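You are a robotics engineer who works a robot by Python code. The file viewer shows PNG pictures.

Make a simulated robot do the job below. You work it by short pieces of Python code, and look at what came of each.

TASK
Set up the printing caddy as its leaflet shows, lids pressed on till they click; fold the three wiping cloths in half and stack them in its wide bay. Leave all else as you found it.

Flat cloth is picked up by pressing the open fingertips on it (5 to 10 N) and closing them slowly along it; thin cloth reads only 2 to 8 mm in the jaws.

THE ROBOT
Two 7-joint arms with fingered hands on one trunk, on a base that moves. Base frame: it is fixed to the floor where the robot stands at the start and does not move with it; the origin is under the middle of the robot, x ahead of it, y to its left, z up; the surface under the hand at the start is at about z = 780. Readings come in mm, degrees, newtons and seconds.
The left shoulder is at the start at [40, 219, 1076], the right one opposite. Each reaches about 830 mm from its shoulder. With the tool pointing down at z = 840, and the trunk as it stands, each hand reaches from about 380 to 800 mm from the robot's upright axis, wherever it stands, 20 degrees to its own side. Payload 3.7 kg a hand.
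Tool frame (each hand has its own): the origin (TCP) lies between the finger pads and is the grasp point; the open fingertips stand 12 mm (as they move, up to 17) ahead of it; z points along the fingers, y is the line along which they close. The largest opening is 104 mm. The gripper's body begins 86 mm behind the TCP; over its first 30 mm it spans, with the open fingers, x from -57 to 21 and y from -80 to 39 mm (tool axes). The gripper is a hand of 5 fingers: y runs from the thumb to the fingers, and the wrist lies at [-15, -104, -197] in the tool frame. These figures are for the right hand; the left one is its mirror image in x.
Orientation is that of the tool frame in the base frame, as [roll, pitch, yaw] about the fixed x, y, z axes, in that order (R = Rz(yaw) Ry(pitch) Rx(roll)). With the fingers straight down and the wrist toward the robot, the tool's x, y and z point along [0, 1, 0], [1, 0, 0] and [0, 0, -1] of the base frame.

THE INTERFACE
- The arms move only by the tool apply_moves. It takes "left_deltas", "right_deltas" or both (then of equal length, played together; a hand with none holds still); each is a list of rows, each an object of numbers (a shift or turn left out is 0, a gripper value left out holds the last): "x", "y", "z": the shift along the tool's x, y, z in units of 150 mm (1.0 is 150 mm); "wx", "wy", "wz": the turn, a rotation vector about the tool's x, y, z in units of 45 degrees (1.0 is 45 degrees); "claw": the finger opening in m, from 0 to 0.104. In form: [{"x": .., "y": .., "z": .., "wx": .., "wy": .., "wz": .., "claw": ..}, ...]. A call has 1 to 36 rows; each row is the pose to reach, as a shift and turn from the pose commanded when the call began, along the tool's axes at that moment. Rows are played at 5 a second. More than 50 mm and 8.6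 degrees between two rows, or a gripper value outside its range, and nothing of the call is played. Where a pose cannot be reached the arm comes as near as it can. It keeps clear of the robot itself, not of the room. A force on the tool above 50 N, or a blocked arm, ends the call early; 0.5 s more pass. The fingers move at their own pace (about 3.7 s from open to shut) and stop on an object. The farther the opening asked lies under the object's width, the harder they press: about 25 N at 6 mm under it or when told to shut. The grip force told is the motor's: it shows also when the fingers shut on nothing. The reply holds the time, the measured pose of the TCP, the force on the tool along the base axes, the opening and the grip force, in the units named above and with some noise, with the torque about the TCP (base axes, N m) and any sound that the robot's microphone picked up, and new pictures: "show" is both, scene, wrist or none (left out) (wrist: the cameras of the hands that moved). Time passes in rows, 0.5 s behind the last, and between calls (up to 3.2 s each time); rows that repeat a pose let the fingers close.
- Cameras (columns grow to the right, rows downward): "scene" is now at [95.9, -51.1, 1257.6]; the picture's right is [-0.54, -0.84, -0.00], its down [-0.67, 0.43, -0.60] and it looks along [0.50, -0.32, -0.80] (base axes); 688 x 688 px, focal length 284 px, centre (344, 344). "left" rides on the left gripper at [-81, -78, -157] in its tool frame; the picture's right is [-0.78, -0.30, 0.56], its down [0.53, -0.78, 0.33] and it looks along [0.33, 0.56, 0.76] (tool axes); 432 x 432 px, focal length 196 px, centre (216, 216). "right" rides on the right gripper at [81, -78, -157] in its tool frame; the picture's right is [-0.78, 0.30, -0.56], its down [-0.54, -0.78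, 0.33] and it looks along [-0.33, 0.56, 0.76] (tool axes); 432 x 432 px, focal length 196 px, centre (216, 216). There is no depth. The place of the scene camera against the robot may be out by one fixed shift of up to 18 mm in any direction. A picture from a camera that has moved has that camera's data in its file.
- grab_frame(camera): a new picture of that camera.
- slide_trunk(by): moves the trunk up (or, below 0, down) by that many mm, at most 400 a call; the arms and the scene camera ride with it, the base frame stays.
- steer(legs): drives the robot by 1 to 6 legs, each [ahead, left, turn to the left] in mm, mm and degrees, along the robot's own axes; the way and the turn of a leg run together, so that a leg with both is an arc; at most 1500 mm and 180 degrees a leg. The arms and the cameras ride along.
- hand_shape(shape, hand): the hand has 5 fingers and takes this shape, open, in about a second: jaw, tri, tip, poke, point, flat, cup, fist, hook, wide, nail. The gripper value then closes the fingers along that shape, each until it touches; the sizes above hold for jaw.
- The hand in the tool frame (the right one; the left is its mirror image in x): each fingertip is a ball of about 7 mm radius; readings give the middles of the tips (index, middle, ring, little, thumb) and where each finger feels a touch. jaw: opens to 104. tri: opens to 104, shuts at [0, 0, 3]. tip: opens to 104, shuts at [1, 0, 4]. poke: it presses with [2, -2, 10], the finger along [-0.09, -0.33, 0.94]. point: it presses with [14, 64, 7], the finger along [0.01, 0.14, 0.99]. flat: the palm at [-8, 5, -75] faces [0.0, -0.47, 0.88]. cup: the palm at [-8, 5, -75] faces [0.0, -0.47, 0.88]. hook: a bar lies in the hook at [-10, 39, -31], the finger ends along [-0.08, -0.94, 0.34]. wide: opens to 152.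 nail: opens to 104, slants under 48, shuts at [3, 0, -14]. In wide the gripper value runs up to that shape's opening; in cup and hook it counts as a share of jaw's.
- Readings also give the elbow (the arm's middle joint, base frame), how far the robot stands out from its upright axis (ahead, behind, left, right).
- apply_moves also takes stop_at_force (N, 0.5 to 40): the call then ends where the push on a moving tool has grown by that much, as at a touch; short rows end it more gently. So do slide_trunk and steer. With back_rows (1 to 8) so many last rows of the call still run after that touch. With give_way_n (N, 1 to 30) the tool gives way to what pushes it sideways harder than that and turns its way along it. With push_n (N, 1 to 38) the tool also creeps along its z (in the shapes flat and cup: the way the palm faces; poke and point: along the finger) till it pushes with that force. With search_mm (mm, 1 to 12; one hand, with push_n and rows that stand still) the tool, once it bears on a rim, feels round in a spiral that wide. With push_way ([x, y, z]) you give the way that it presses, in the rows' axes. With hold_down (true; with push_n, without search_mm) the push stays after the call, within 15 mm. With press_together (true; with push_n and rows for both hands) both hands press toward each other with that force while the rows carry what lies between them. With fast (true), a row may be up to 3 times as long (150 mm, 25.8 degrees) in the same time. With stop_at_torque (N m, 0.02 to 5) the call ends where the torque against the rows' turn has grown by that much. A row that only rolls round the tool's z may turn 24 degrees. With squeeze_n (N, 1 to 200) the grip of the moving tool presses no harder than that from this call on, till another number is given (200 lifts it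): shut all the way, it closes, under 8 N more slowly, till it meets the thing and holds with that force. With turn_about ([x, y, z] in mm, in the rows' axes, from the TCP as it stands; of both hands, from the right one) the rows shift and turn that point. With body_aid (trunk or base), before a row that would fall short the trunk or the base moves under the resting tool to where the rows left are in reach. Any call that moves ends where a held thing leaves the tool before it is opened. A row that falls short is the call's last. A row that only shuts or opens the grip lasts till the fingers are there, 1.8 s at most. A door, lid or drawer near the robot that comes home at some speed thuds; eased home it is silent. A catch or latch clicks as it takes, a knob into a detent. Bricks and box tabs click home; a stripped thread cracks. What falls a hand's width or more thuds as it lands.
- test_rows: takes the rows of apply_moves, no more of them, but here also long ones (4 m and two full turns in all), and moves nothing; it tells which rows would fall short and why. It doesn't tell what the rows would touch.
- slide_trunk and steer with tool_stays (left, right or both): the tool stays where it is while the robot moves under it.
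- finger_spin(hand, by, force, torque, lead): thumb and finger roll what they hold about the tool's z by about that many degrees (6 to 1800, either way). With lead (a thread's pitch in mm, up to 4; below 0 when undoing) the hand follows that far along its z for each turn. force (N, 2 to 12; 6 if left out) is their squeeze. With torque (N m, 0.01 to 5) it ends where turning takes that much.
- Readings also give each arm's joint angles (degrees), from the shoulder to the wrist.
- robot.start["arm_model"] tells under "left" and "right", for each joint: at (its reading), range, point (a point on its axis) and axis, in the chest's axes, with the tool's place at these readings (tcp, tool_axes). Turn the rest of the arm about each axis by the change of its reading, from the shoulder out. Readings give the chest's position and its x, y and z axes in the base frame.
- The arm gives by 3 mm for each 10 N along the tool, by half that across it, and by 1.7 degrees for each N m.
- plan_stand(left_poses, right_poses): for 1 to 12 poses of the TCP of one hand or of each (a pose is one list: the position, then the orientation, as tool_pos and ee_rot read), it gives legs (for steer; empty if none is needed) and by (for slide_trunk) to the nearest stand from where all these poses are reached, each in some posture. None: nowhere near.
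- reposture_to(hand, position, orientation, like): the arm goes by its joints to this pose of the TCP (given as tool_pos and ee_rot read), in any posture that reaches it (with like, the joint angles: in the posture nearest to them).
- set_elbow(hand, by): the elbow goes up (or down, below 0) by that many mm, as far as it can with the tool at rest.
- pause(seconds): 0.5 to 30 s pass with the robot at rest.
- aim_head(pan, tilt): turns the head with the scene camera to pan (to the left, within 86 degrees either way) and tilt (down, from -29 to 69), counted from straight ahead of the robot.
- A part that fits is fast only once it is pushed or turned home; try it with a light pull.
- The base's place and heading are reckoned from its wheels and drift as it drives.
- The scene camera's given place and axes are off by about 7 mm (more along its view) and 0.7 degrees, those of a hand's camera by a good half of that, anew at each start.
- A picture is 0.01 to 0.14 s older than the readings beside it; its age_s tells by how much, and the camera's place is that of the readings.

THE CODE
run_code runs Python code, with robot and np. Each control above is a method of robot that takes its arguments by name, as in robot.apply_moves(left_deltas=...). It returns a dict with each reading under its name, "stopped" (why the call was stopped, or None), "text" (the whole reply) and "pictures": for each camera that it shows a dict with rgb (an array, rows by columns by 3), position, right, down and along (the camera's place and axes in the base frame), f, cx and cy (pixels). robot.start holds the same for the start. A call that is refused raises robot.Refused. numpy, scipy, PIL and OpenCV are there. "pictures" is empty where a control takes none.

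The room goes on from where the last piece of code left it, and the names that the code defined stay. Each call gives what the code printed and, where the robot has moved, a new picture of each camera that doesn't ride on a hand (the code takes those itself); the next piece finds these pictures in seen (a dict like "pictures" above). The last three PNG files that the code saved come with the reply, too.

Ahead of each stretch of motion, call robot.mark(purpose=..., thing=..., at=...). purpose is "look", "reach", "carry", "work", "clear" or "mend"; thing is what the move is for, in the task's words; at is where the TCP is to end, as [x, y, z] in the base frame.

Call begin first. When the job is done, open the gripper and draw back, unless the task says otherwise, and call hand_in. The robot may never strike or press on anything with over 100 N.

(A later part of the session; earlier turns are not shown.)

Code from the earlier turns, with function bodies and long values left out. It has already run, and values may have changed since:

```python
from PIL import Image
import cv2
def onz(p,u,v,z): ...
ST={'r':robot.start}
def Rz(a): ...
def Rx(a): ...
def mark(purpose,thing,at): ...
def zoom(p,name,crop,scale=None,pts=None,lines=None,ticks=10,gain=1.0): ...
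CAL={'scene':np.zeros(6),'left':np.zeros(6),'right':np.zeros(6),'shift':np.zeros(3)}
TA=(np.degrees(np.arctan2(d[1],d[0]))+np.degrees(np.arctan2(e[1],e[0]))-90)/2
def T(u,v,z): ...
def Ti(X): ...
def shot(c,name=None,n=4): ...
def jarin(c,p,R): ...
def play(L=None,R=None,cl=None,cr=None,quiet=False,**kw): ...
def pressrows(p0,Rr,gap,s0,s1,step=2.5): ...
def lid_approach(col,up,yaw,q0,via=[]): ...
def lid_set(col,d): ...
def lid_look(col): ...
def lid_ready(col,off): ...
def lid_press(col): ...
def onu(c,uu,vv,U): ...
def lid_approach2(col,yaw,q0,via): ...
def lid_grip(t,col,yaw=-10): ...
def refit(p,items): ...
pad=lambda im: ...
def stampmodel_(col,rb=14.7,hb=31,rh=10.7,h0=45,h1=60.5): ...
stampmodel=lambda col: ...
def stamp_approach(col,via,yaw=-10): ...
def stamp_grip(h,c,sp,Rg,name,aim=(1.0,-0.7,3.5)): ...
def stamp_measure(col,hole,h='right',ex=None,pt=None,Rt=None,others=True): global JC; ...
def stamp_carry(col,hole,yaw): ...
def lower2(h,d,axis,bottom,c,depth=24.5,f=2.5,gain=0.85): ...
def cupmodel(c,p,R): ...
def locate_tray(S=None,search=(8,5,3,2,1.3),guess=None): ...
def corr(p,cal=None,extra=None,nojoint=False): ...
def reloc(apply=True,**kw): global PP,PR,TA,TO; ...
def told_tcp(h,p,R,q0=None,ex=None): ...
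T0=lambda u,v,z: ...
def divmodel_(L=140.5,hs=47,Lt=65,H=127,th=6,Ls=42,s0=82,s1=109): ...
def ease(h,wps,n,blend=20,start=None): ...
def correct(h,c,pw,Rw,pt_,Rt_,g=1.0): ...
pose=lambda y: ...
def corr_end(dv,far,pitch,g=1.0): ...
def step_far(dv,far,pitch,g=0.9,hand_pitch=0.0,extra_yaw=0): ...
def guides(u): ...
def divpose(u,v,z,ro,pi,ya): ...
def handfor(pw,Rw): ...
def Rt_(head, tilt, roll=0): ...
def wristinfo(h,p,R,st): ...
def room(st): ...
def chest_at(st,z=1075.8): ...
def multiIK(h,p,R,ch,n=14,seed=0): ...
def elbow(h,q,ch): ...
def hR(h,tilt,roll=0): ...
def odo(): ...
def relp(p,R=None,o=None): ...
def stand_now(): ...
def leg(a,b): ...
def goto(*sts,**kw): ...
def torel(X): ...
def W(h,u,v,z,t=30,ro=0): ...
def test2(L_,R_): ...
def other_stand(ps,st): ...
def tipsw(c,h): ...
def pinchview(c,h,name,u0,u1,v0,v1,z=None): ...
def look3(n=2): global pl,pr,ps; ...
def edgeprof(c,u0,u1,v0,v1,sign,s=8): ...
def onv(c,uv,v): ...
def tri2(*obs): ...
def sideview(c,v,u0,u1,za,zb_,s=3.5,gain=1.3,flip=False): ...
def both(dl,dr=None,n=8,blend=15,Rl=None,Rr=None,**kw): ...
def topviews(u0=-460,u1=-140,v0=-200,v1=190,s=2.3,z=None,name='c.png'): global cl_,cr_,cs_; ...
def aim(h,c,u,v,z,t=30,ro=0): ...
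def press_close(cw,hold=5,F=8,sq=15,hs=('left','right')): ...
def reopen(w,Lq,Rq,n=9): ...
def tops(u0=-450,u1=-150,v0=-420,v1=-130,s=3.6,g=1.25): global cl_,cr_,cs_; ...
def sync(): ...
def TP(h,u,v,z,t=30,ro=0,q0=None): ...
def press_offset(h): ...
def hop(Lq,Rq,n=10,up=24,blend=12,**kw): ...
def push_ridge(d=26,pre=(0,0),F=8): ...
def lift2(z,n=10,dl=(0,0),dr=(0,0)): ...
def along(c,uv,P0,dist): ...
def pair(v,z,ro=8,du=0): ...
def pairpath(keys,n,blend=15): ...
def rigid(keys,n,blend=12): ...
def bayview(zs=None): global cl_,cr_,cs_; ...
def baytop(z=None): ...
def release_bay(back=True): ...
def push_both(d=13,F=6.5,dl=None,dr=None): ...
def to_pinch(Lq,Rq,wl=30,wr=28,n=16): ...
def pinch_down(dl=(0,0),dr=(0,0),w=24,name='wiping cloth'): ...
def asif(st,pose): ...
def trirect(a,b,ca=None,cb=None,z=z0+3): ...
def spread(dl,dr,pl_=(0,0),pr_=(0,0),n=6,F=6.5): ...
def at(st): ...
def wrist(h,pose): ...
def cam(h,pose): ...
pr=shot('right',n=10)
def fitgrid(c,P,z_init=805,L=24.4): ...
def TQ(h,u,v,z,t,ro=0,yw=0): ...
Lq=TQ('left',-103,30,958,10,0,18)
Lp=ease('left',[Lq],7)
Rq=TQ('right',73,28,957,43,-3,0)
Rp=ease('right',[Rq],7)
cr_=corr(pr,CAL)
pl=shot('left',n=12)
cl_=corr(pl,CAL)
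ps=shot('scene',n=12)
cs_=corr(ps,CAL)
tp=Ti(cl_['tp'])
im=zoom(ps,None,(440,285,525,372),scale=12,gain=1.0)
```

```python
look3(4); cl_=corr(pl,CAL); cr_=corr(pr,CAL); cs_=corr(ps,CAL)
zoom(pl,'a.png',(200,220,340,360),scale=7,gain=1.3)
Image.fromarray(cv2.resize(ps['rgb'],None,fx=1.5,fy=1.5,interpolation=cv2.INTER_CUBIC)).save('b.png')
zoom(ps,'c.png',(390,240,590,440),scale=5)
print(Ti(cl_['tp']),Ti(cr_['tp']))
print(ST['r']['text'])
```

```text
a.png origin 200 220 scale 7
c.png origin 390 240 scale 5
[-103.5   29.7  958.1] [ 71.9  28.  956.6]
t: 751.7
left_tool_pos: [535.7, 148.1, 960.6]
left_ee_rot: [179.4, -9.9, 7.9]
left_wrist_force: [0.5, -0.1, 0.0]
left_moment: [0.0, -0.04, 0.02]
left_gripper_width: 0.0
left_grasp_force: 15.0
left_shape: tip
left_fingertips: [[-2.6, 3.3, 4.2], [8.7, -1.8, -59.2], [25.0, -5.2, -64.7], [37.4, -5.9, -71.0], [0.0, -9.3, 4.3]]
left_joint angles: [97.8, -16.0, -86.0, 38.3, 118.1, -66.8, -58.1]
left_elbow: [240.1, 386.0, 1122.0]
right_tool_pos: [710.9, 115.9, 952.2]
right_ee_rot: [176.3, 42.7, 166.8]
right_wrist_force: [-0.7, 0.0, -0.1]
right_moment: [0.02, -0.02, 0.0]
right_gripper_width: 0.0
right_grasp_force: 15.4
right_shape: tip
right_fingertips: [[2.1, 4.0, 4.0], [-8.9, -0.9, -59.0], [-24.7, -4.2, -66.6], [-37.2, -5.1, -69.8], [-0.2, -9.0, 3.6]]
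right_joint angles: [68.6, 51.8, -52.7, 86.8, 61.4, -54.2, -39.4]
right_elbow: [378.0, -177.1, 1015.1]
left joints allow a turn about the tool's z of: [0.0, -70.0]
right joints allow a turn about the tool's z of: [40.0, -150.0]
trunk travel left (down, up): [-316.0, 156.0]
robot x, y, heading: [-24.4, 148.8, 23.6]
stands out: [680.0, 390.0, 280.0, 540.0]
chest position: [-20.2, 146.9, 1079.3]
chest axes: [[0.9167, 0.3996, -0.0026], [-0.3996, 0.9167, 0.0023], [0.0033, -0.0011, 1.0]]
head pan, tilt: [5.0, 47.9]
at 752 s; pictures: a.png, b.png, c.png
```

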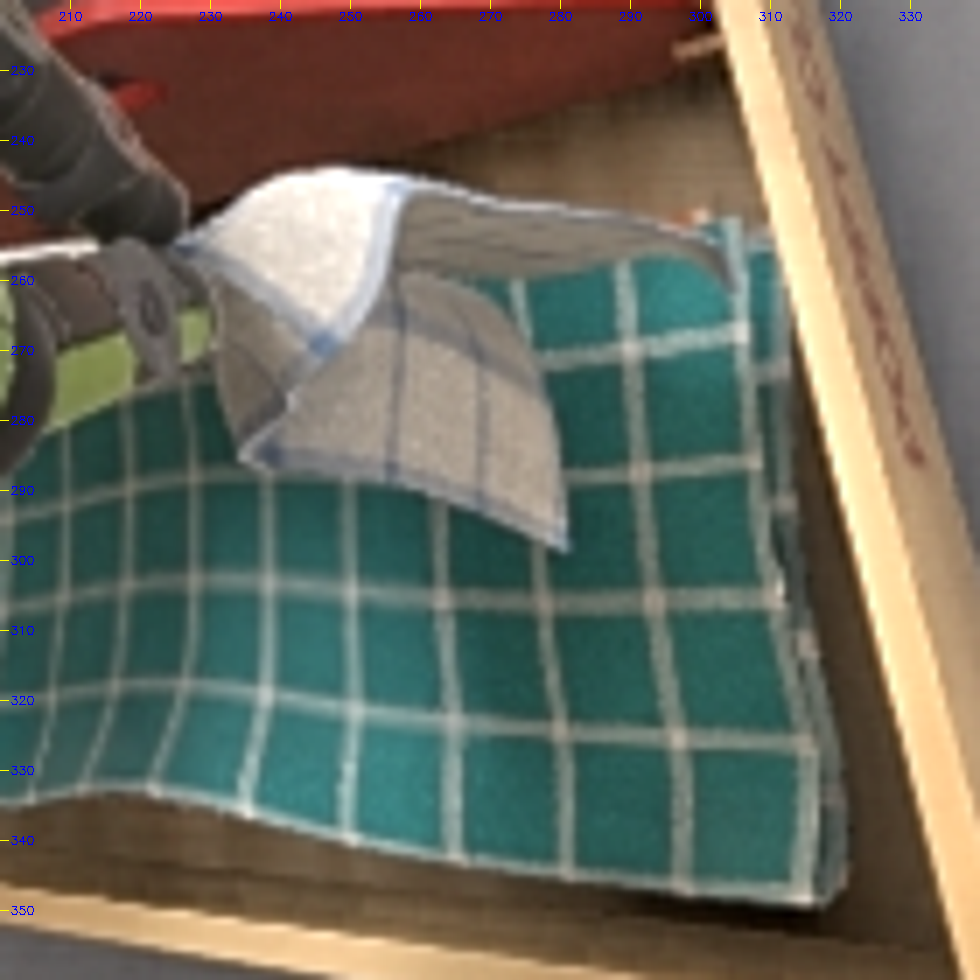

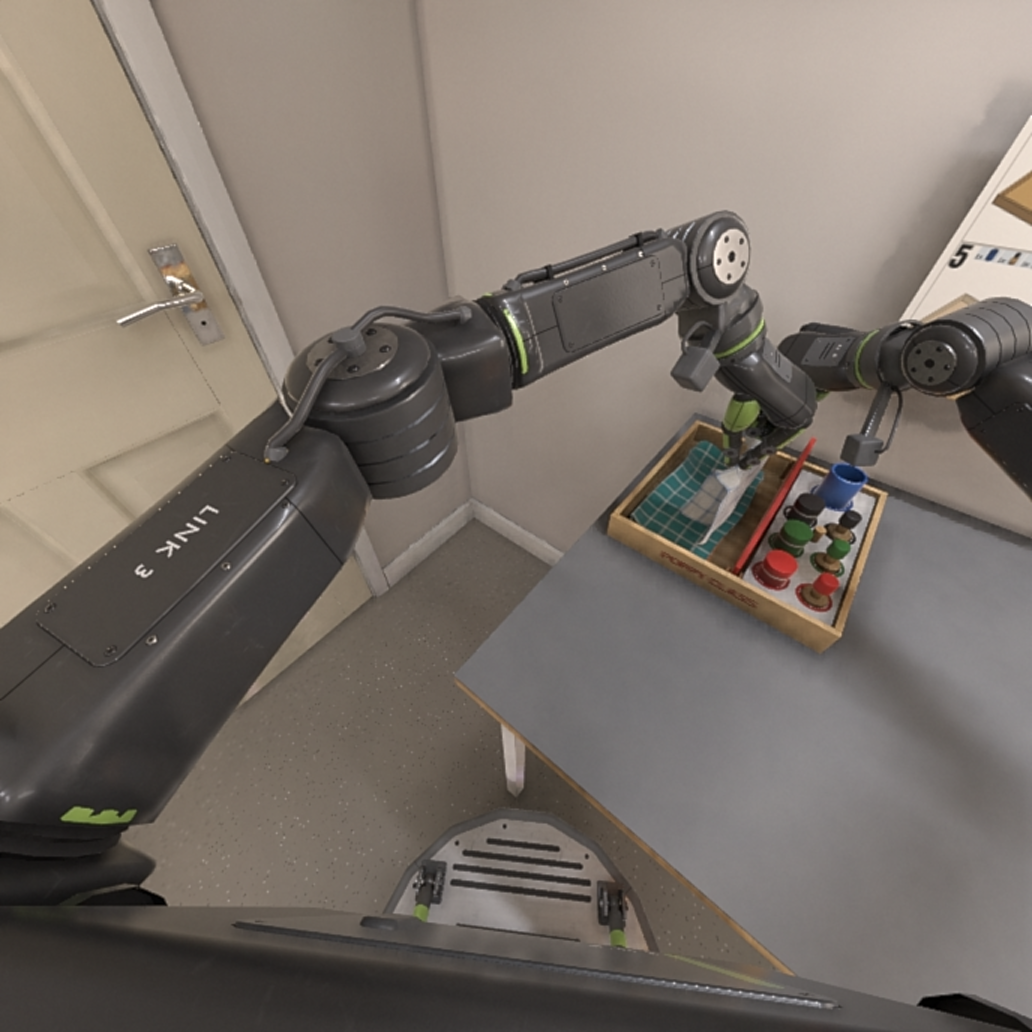

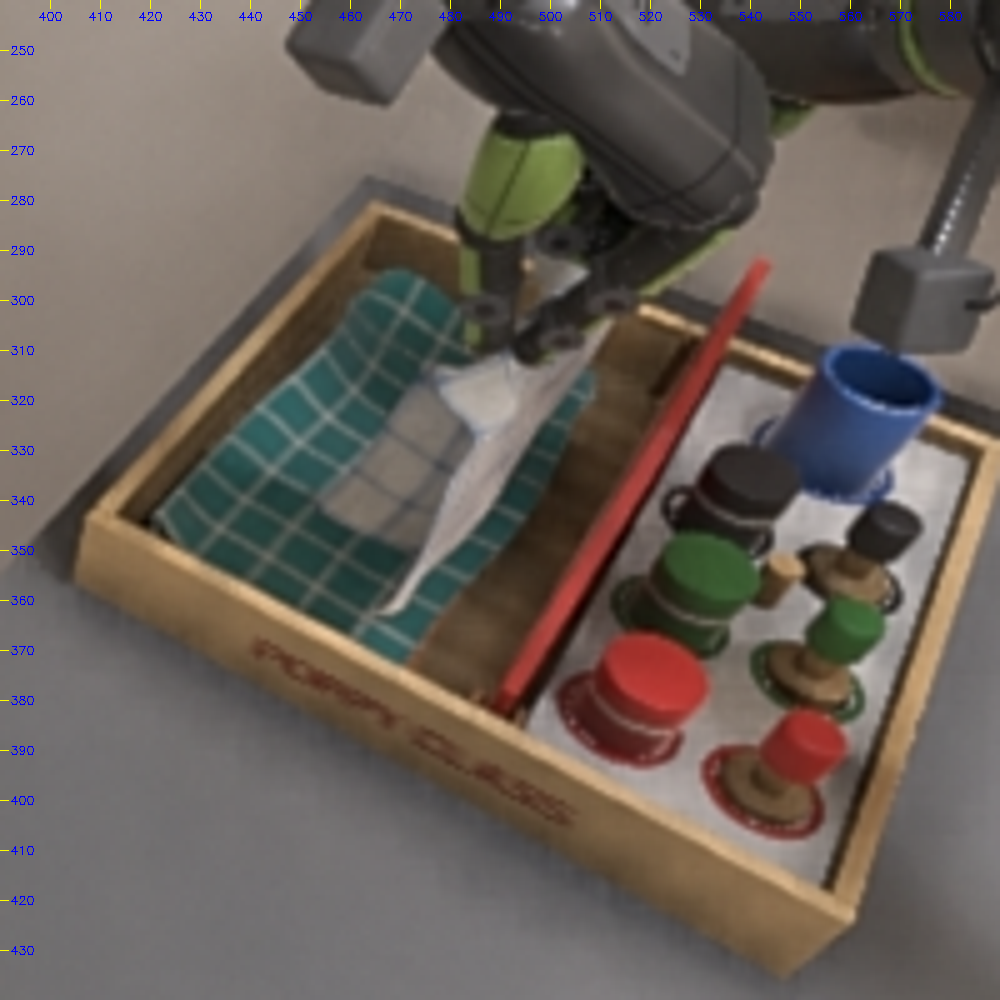

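```python
def handpts(h):
    s=1 if h=='right' else -1
    P=[]
    # thumb
    for k in np.linspace(0,1,8): P.append(([0,-9-35*k,3-95*k],9+12*k,'thumb'))
    for k in np.linspace(0,1,5): P.append(([3,4+28*k,3-55*k],9,'index'))
    for x in (12,-8,-28,-46):
        P.append(([x,30,-55],11,'knuck')); P.append(([x,25,-90],13,'knuck')); P.append(([x,-3,-62],9,'curl'))
    for k in np.linspace(0,1,5):
        for x in (-35,-15,2): P.append(([x,-5-60*k,-100-50*k],25,'palm'))
    P.append(([-15,-80,-165],42,'cuff')); P.append(([-15,-104,-197],50,'wrist')); P.append(([81,-78,-157],24,'cam'))
    return [(np.array([s*p[0],p[1],p[2]],float),r,n) for p,r,n in P]
def div_d(q):
    top=918 if abs(q[0])<75 else 918-(abs(q[0])-75)*(73/67)
    dv=max(abs(q[1]+24.5)-3,0); dz=max(q[2]-top,0)
    return np.hypot(dv,dz)
def hw(h,u,v,z,t,ro,yw=0):
    R=Rz(TA)@Rx(-ro)@Rz(yw)@hR(h,t,0); p=T(u,v,z)
    return [(Ti(p+R@q),r,n) for q,r,n in handpts(h)]
def clear(Lq,Rq):
    a=hw('left',*Lq); b=hw('right',*Rq)
    dl=min((div_d(q)-r,n) for q,r,n in a); dr=min((div_d(q)-r,n) for q,r,n in b)
    dd=min((np.linalg.norm(q-q2)-r-r2,n,n2) for q,r,n in a for q2,r2,n2 in b)
    print(Lq,Rq,'L-div %.0f %s | R-div %.0f %s | L-R %.0f %s %s'%(dl+dr+dd))
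clear((-103.5,29.7,958,10,0,18),(72,28,957,43,-3,0))
for rl,rr in ((0,0),(10,15),(15,25),(20,30),(25,35)):
    clear((-92,20,845,10,rl,18),(84,20,845,43,rr,0))
    clear((-92,20,845,15,rl,10),(84,20,845,38,rr,0))
```

```text
(-103.5, 29.7, 958, 10, 0, 18) (72, 28, 957, 43, -3, 0) L-div 74 index | R-div 46 thumb | L-R 17 knuck cam
(-92, 20, 845, 10, 0, 18) (84, 20, 845, 43, 0, 0) L-div -2 index | R-div -21 thumb | L-R 13 index cam
(-92, 20, 845, 15, 0, 10) (84, 20, 845, 38, 0, 0) L-div 0 knuck | R-div -21 thumb | L-R 17 knuck cam
(-92, 20, 845, 10, 10, 18) (84, 20, 845, 43, 15, 0) L-div 8 index | R-div -6 cam | L-R 10 knuck cam
(-92, 20, 845, 15, 10, 10) (84, 20, 845, 38, 15, 0) L-div 11 knuck | R-div -2 cam | L-R 13 knuck cam
(-92, 20, 845, 10, 15, 18) (84, 20, 845, 43, 25, 0) L-div 13 index | R-div -2 cam | L-R 6 knuck cam
(-92, 20, 845, 15, 15, 10) (84, 20, 845, 38, 25, 0) L-div 16 index | R-div 5 cam | L-R 4 knuck cam
(-92, 20, 845, 10, 20, 18) (84, 20, 845, 43, 30, 0) L-div 19 index | R-div 2 cam | L-R 6 knuck cam
(-92, 20, 845, 15, 20, 10) (84, 20, 845, 38, 30, 0) L-div 20 index | R-div 9 cam | L-R 4 knuck cam
(-92, 20, 845, 10, 25, 18) (84, 20, 845, 43, 35, 0) L-div 24 index | R-div 7 cam | L-R 6 knuck cam
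(-92, 20, 845, 15, 25, 10) (84, 20, 845, 38, 35, 0) L-div 23 index | R-div 15 cam | L-R 4 knuck cam
at 752 s; pictures: none, as the robot has not moved
```

```python
import itertools
HP={h:handpts(h) for h in ('left','right')}
HA={h:(np.array([q for q,r,n in HP[h]]),np.array([r for q,r,n in HP[h]])) for h in HP}
def hwa(h,u,v,z,t,ro,yw=0):
    R=Rx(-ro)@Rz(yw)@hR(h,t,0); return np.array([u,v,z])+HA[h][0]@R.T,HA[h][1]
def diva(Q):
    top=np.where(abs(Q[:,0])<75,918,918-(abs(Q[:,0])-75)*(73/67))
    return np.hypot(np.maximum(abs(Q[:,1]+24.5)-3,0),np.maximum(Q[:,2]-top,0))
def cl3(Lq,Rq):
    a,ra=hwa('left',*Lq); b,rb=hwa('right',*Rq)
    return (diva(a)-ra).min(),(diva(b)-rb).min(),(np.linalg.norm(a[:,None]-b[None],axis=2)-ra[:,None]-rb[None]).min()
print(cl3((-103.5,29.7,958,10,0,18),(72,28,957,43,-3,0)))
res=[]
for tl,rl,yl,tr,rr,yr in itertools.product((10,20,30),(5,10,15,20,25),(0,9,18),(20,25,30,35,43),(5,10,15,20,25),(-10,0,10)):
    c=cl3((-92,24,852,tl,rl,yl),(84,24,852,tr,rr,yr)); res.append((min(c[0],c[1],c[2]-2),c,(tl,rl,yl,tr,rr,yr)))
res.sort(key=lambda x:-x[0])
for r_ in res[:25]: print(np.round(r_[1]),r_[2])
print()
for r_ in [x for x in res if x[2][1]<=15][:20]: print(np.round(r_[1]),r_[2])
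```

```text
(np.float64(74.08095564308684), np.float64(45.506980456691856), np.float64(16.75496123110667))
[29. 23. 27.] (10, 25, 9, 20, 25, 0)
[28. 23. 31.] (10, 25, 18, 20, 25, 0)
[29. 23. 29.] (20, 25, 0, 20, 25, 0)
[28. 23. 29.] (20, 25, 9, 20, 25, 0)
[26. 23. 30.] (20, 25, 18, 20, 25, 0)
[23. 23. 30.] (30, 15, 0, 20, 25, 0)
[26. 23. 34.] (30, 20, 0, 20, 25, 0)
[29. 23. 39.] (30, 25, 0, 20, 25, 0)
[27. 23. 36.] (30, 25, 9, 20, 25, 0)
[23. 23. 34.] (30, 25, 18, 20, 25, 0)
[23. 23. 31.] (30, 20, 9, 20, 25, 0)
[24. 23. 24.] (10, 20, 18, 20, 25, 0)
[28. 22. 25.] (10, 25, 18, 25, 25, 0)
[26. 22. 24.] (30, 20, 0, 25, 25, 0)
[29. 22. 30.] (30, 25, 0, 25, 25, 0)
[27. 22. 28.] (30, 25, 9, 25, 25, 0)
[23. 22. 26.] (30, 25, 18, 25, 25, 0)
[26. 22. 24.] (20, 25, 18, 25, 25, 0)
[30. 23. 23.] (10, 25, 0, 20, 25, 0)
[22. 23. 23.] (20, 20, 18, 20, 25, 0)
[27. 23. 23.] (20, 20, 0, 20, 25, 0)
[24. 23. 23.] (20, 20, 9, 20, 25, 0)
[28. 22. 22.] (20, 25, 9, 25, 25, 0)
[21. 20. 35.] (10, 15, 0, 20, 25, 10)
[21. 20. 38.] (10, 15, 9, 20, 25, 10)

[23. 23. 30.] (30, 15, 0, 20, 25, 0)
[21. 20. 35.] (10, 15, 0, 20, 25, 10)
[21. 20. 38.] (10, 15, 9, 20, 25, 10)
[23. 20. 43.] (20, 15, 0, 20, 25, 10)
[23. 20. 54.] (30, 15, 0, 20, 25, 10)
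[20. 20. 42.] (20, 15, 9, 20, 25, 10)
[20. 23. 28.] (30, 10, 0, 20, 25, 0)
[20. 20. 51.] (30, 10, 0, 20, 25, 10)
[19. 20. 41.] (10, 15, 18, 20, 25, 10)
[19. 23. 27.] (30, 15, 9, 20, 25, 0)
[19. 20. 51.] (30, 15, 9, 20, 25, 10)
[21. 18. 29.] (10, 15, 0, 25, 25, 10)
[21. 18. 32.] (10, 15, 9, 25, 25, 10)
[19. 18. 36.] (10, 15, 18, 25, 25, 10)
[23. 18. 35.] (20, 15, 0, 25, 25, 10)
[20. 18. 35.] (20, 15, 9, 25, 25, 10)
[20. 18. 41.] (30, 10, 0, 25, 25, 10)
[23. 18. 46.] (30, 15, 0, 25, 25, 10)
[19. 18. 43.] (30, 15, 9, 25, 25, 10)
[18. 20. 42.] (20, 15, 18, 20, 25, 10)
at 752 s; pictures: none, as the robot has not moved
```

```python
def lay(Lw,Rw,n,blend=15):
    return ease('left',[TQ('left',*w) for w in Lw],n,blend=blend), ease('right',[TQ('right',*w) for w in Rw],n,blend=blend)
for (tl,rl,yl) in ((10,20,18),(20,20,9),(30,15,0),(20,15,9)):
    Lw=[(-106,85,930,10,0,18),(-92,130,926,10,0,18),(-92,100,905,tl,rl*0.3,yl),(-92,60,875,tl,rl*0.7,yl),(-92,22,842,tl,rl,yl)]
    Rw=[(70,84,930,43,-3,0),(84,129,926,40,0,0),(84,99,905,32,8,0),(84,59,875,25,17,3),(84,22,842,22,25,5)]
    print((tl,rl,yl),[np.round(cl3(a,b)).tolist() for a,b in zip(Lw,Rw)])
    Lp,Rp=lay(Lw,Rw,24); test2(Lp,Rp)
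```

```text
(10, 20, 18) [[101.0, 70.0, 16.0], [132.0, 84.0, 17.0], [100.0, 80.0, 18.0], [58.0, 50.0, 30.0], [20.0, 18.0, 34.0]]
every row is in reach
left fingertips at the last pose, as now bent (base frame): [[545.0, 134.0, 842.0], [547.0, 161.0, 900.0], [562.0, 168.0, 906.0], [573.0, 173.0, 912.0], [545.0, 146.0, 838.0]]
right fingertips at the last pose, as now bent (base frame): [[719.0, 107.0, 833.0], [710.0, 130.0, 892.0], [723.0, 132.0, 904.0], [733.0, 133.0, 912.0], [720.0, 96.0, 839.0]]
(20, 20, 9) [[101.0, 70.0, 16.0], [132.0, 84.0, 17.0], [102.0, 80.0, 17.0], [60.0, 50.0, 27.0], [21.0, 18.0, 32.0]]
every row is in reach
left fingertips at the last pose, as now bent (base frame): [[545.0, 134.0, 842.0], [537.0, 161.0, 900.0], [551.0, 167.0, 908.0], [561.0, 171.0, 917.0], [547.0, 146.0, 838.0]]
right fingertips at the last pose, as now bent (base frame): [[719.0, 107.0, 833.0], [710.0, 130.0, 892.0], [723.0, 132.0, 904.0], [733.0, 133.0, 912.0], [720.0, 96.0, 839.0]]
(30, 15, 0) [[101.0, 70.0, 16.0], [132.0, 84.0, 17.0], [104.0, 80.0, 16.0], [60.0, 50.0, 31.0], [19.0, 18.0, 38.0]]
every row is in reach
left fingertips at the last pose, as now bent (base frame): [[545.0, 134.0, 842.0], [527.0, 159.0, 898.0], [539.0, 163.0, 910.0], [547.0, 166.0, 921.0], [549.0, 146.0, 839.0]]
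right fingertips at the last pose, as now bent (base frame): [[719.0, 107.0, 833.0], [710.0, 130.0, 892.0], [723.0, 132.0, 904.0], [733.0, 133.0, 912.0], [720.0, 96.0, 839.0]]
(20, 15, 9) [[101.0, 70.0, 16.0], [132.0, 84.0, 17.0], [101.0, 80.0, 15.0], [58.0, 50.0, 22.0], [17.0, 18.0, 26.0]]
every row is in reach
left fingertips at the last pose, as now bent (base frame): [[545.0, 134.0, 841.0], [536.0, 156.0, 901.0], [550.0, 162.0, 911.0], [560.0, 165.0, 919.0], [547.0, 147.0, 839.0]]
right fingertips at the last pose, as now bent (base frame): [[719.0, 107.0, 833.0], [710.0, 130.0, 892.0], [723.0, 132.0, 904.0], [733.0, 133.0, 912.0], [720.0, 96.0, 839.0]]
at 752 s; pictures: scene
```

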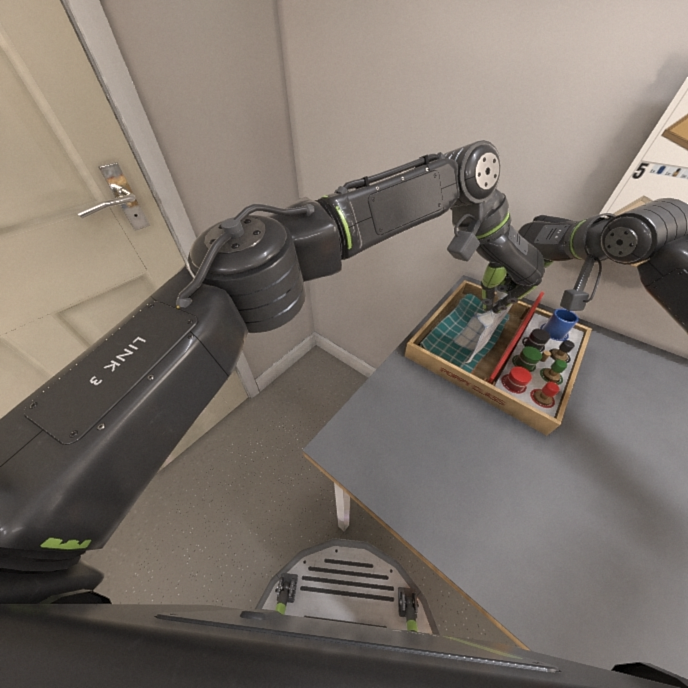

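```python
Lw=[(-100,55,934,10,0,18),(-100,90,929,10,0,18),(-90,127,927,10,0,18)]
Rw=[(75.5,54,934,43,-3,0),(75.5,89,929,42,-2,0),(85.5,126,927,41,-1,0)]
Lp,Rp=lay(Lw,Rw,12)
mark('carry','wiping cloth',Lp[-1][0])
play(L=Lp,R=Rp)
look3(4); cl_=corr(pl,CAL); cr_=corr(pr,CAL); cs_=corr(ps,CAL)
zoom(pl,'a.png',(190,190,360,360),scale=5.8,gain=1.3)
zoom(ps,'c.png',(370,240,530,400),scale=6)
print(Ti(cl_['tp']),Ti(cr_['tp']))
```

```text
t 755.5 stopped: None
  left [566.7, 241.2, 929.4] [-179.8, -10.2, 7.6] F [0.2, 0.0, 0.1] M [0.0, -0.04, 0.03] w 0.0 gf 15.3 q [94, -15, -86, 23, 120, -74, -75]
  right [739.5, 209.1, 922.7] [178.9, 41.5, 168.7] F [-0.6, -0.3, 0.1] M [0.03, -0.03, 0.03] w 0.0 gf 14.8 q [74, 35, -58, 69, 56, -53, -39]
a.png origin 190 190 scale 5.8
c.png origin 370 240 scale 6
[-90.1 126.6 926.9] [ 84.  124.7 927.4]
at 756 s; pictures: scene, b.png, a.png, c.png
```

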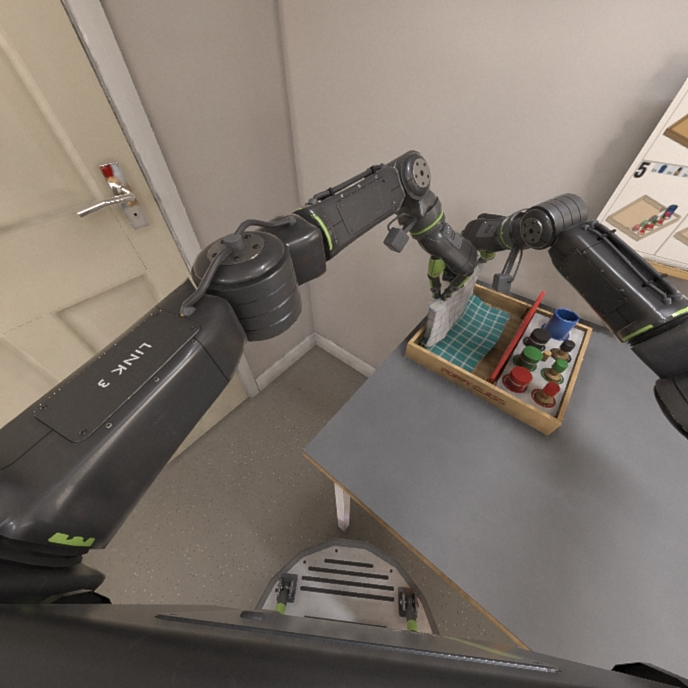

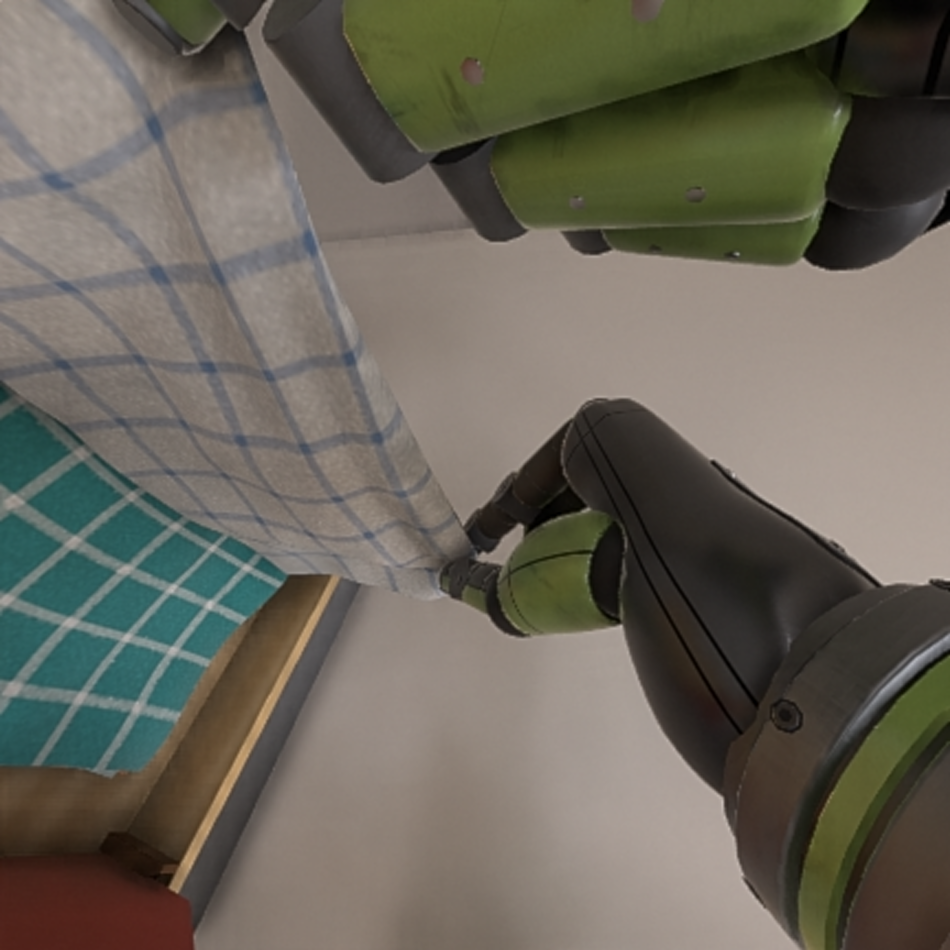

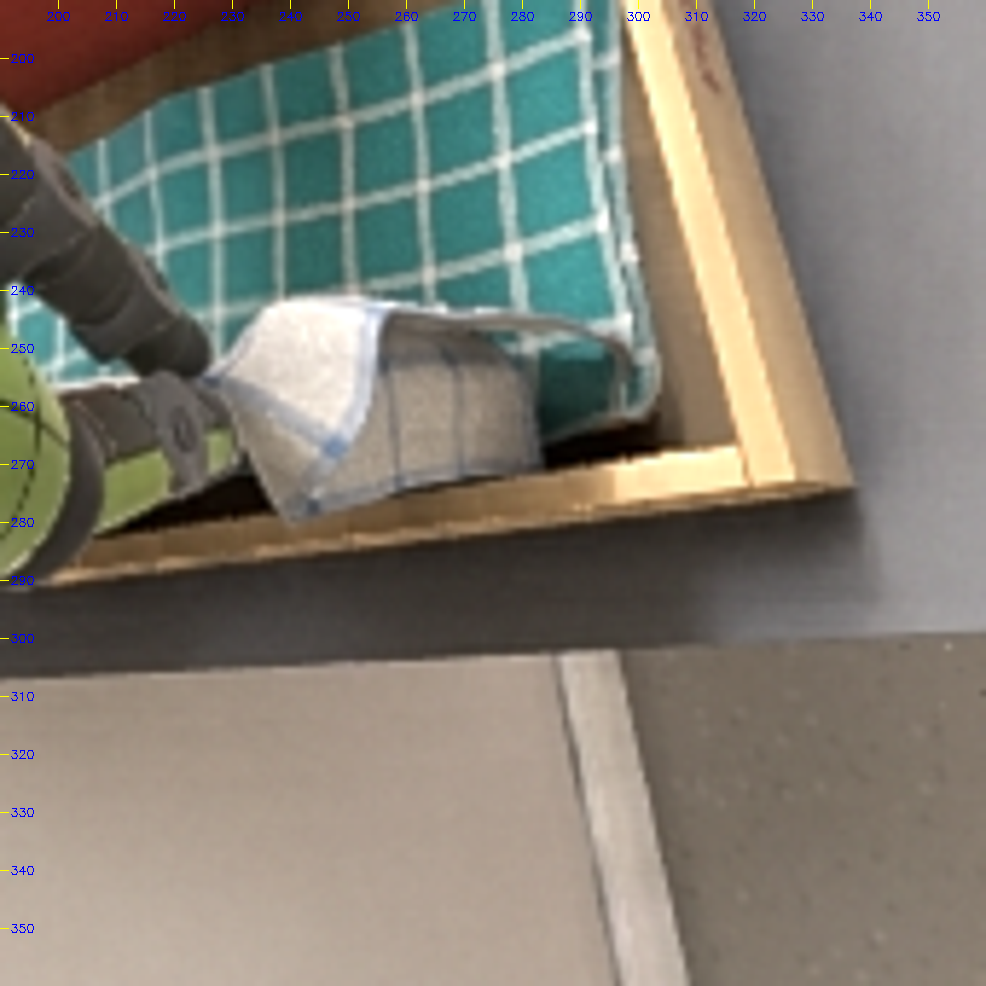

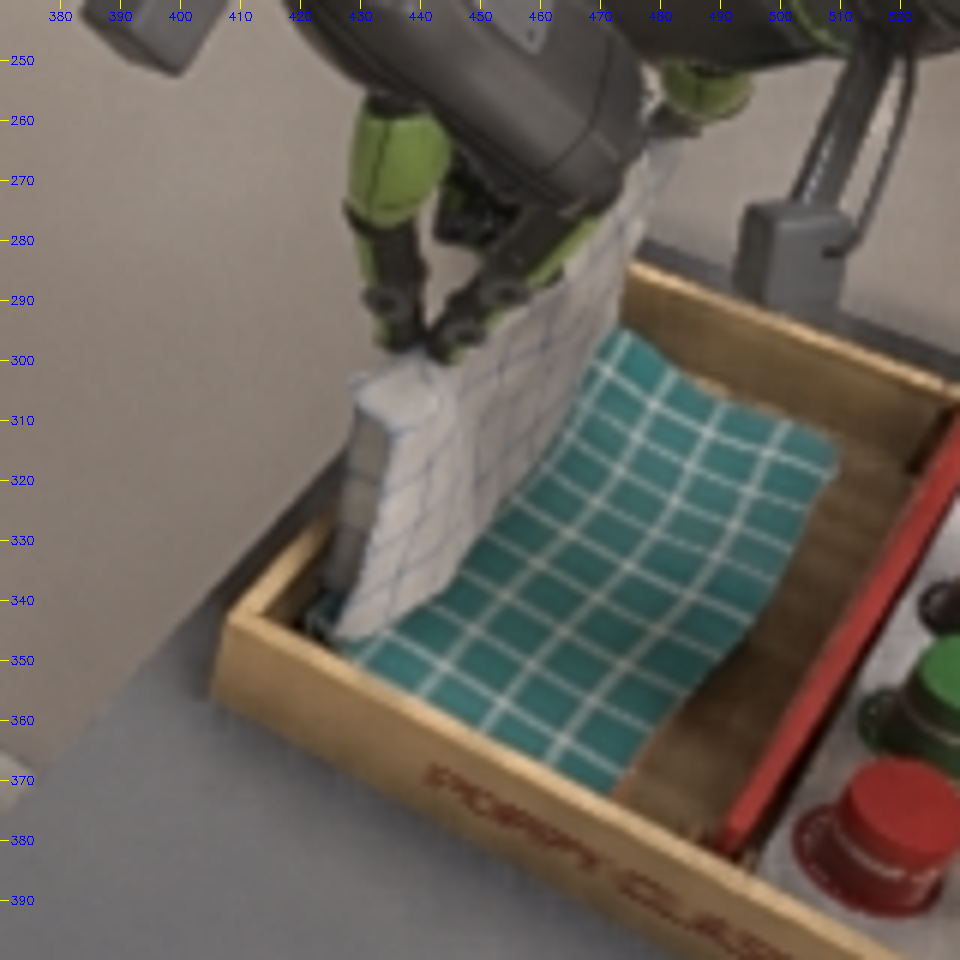

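```python
print('lapel tip',tri2((cl_,(283,271)),(cs_,(424,338))))
print('flat corner',tri2((cl_,(297,256)),(cs_,(426,346.5))))
print('lapel top',tri2((cl_,(241,280)),(cs_,(428,303))))
print('flat top',tri2((cl_,(255,244)),(cs_,(436,312))))
for z in (805,810,815): print(z,np.round(Ti(onz(cl_,283,271,z))),np.round(Ti(onz(cl_,281,251,z))),np.round(Ti(onz(cl_,297,256,z))), np.round(Ti(onz(cs_,445,338,z))),np.round(Ti(onz(cs_,450,328,z))),np.round(Ti(onz(cs_,462,314,z))),np.round(Ti(onz(cs_,473,295,z))))
zoom(pr,'b.png',(0,130,220,350),scale=4.5,gain=1.1)
```

```text
lapel tip (array([-91.7, 137. , 797.9]), [np.float64(1.8), np.float64(1.0)])
flat corner (array([-115.6,  120.7,  800.6]), [np.float64(2.5), np.float64(1.4)])
lapel top (array([-89.3, 149.5, 893.8]), [np.float64(1.3), np.float64(0.7)])
flat top (array([-118. ,  119.9,  904.6]), [np.float64(1.9), np.float64(0.9)])
805 [-96. 139. 805.] [-99. 113. 805.] [-119.  124.  805.] [-67.  96. 805.] [-29. 101. 805.] [ 35. 100. 805.] [125. 108. 805.]
810 [-99. 140. 810.] [-102.  114.  810.] [-121.  125.  810.] [-72.  95. 810.] [-35. 100. 810.] [ 29.  98. 810.] [117. 107. 810.]
815 [-101.  140.  815.] [-104.  115.  815.] [-123.  125.  815.] [-77.  94. 815.] [-40.  99. 815.] [ 23.  97. 815.] [110. 105. 815.]
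b.png origin 0 130 scale 4.5
at 756 s; pictures: b.png
```

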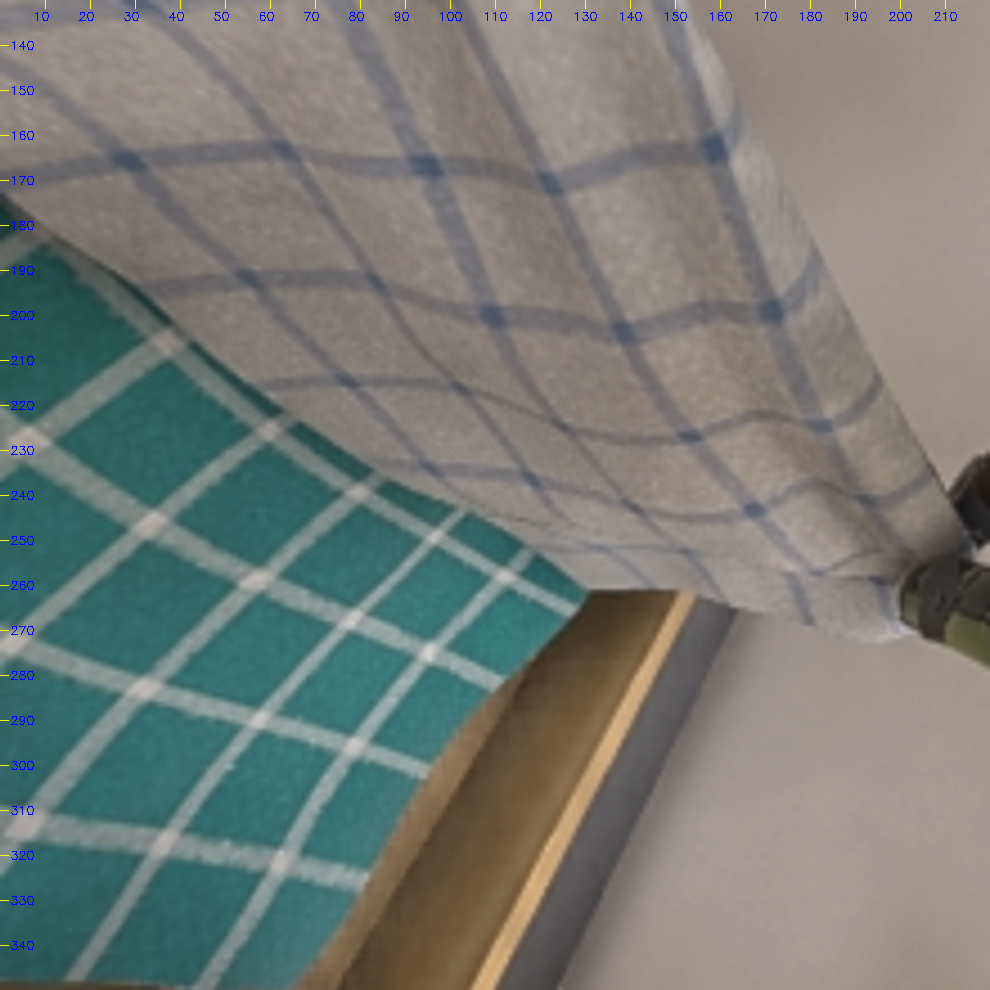

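```python
print([np.round(Ti(onz(cr_,130,261,z))) for z in (803,808,813)])
Lw=[(-72,140,935,10,0,18),(-74,150,935,10,0,18),(-88,153,935,10,0,18)]
Rw=[(103,139,935,41,-1,0),(101,148,935,41,-1,0),(87,150,935,41,-1,0)]
Lp,Rp=lay(Lw,Rw,8,blend=6)
r=test2(Lp,Rp)
```

```text
[array([127., 111., 803.]), array([121., 110., 808.]), array([116., 108., 813.])]
IK residual 10.696180258468383
IK residual 10.443225818413014
left hand would fall short: row 3, 4, 5, 6, 7 (row 3: joint 2, 4 at its end (1 is at the shoulder); short by 10.0 mm and 0.0 degrees; the last pose is in reach with the trunk moved by 50.0 mm; with body_aid the robot looks for a place from which the rows are in reach)
left fingertips at the last pose, as now bent (base frame): [[572.0, 262.0, 933.0], [571.0, 268.0, 997.0], [585.0, 273.0, 1006.0], [595.0, 276.0, 1014.0], [572.0, 276.0, 933.0]]
right fingertips at the last pose, as now bent (base frame): [[747.0, 236.0, 926.0], [713.0, 236.0, 981.0], [720.0, 232.0, 997.0], [726.0, 229.0, 1008.0], [746.0, 223.0, 928.0]]
at 756 s; pictures: scene
```

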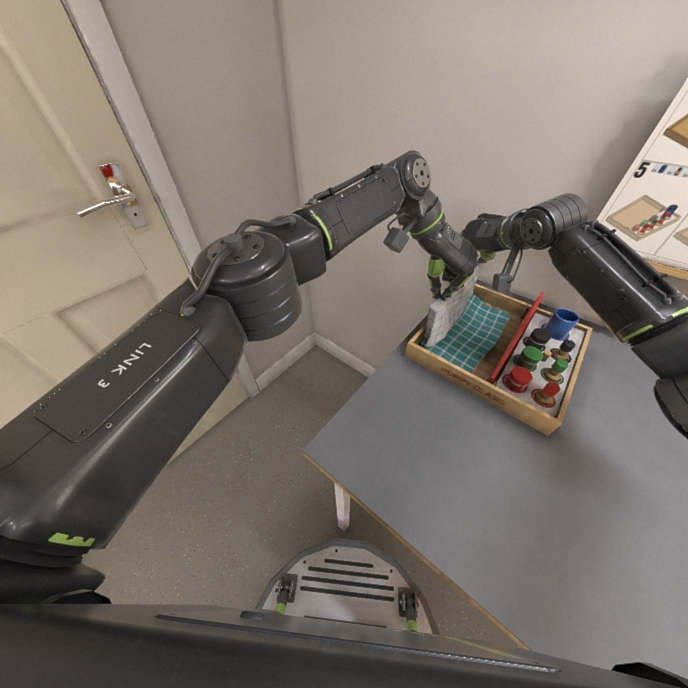

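```python
Lw=[(-72,140,935,17,0,15),(-74,150,935,18,0,15),(-88,153,935,18,0,15)]
Rw=[(103,139,935,39,0,3),(101,148,935,38,0,3),(87,150,935,38,0,3)]
print([np.round(cl3(a,b)).tolist() for a,b in zip(Lw,Rw)])
Lp,Rp=lay(Lw,Rw,8,blend=6)
r=test2(Lp,Rp)
if 'every row is in reach' in r['text']:
    mark('carry','wiping cloth',Lp[-1][0])
    play(L=Lp,R=Rp)
    look3(4); cl_=corr(pl,CAL); cr_=corr(pr,CAL); cs_=corr(ps,CAL)
    zoom(pl,'a.png',(190,170,360,340),scale=5.8,gain=1.3)
    zoom(pr,'b.png',(0,130,220,350),scale=4.5,gain=1.1)
    zoom(ps,'c.png',(370,240,530,400),scale=6)
    print(Ti(cl_['tp']),Ti(cr_['tp']))
```

```text
[[136.0, 91.0, 26.0], [146.0, 99.0, 28.0], [156.0, 101.0, 29.0]]
every row is in reach
left fingertips at the last pose, as now bent (base frame): [[572.0, 263.0, 933.0], [562.0, 268.0, 997.0], [575.0, 272.0, 1007.0], [585.0, 274.0, 1017.0], [573.0, 276.0, 934.0]]
right fingertips at the last pose, as now bent (base frame): [[747.0, 236.0, 926.0], [716.0, 234.0, 982.0], [724.0, 231.0, 998.0], [730.0, 229.0, 1008.0], [746.0, 223.0, 927.0]]
t 758.3 stopped: None
  left [572.7, 266.8, 938.0] [-179.8, -18.1, 4.8] F [0.0, -0.5, -0.3] M [0.03, -0.06, 0.04] w 0.0 gf 14.5 q [95, -5, -88, 38, 121, -66, -77]
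  right [746.2, 232.4, 930.3] [-179.5, 38.5, 172.8] F [-0.4, -0.2, 0.3] M [0.02, 0.0, 0.04] w 0.0 gf 15.0 q [77, 29, -58, 60, 62, -55, -48]
a.png origin 190 170 scale 5.8
b.png origin 0 130 scale 4.5
c.png origin 370 240 scale 6
[-88.3 153.1 935.2] [ 86.2 149.1 935.3]
at 758 s; pictures: scene, a.png, b.png, c.png
```

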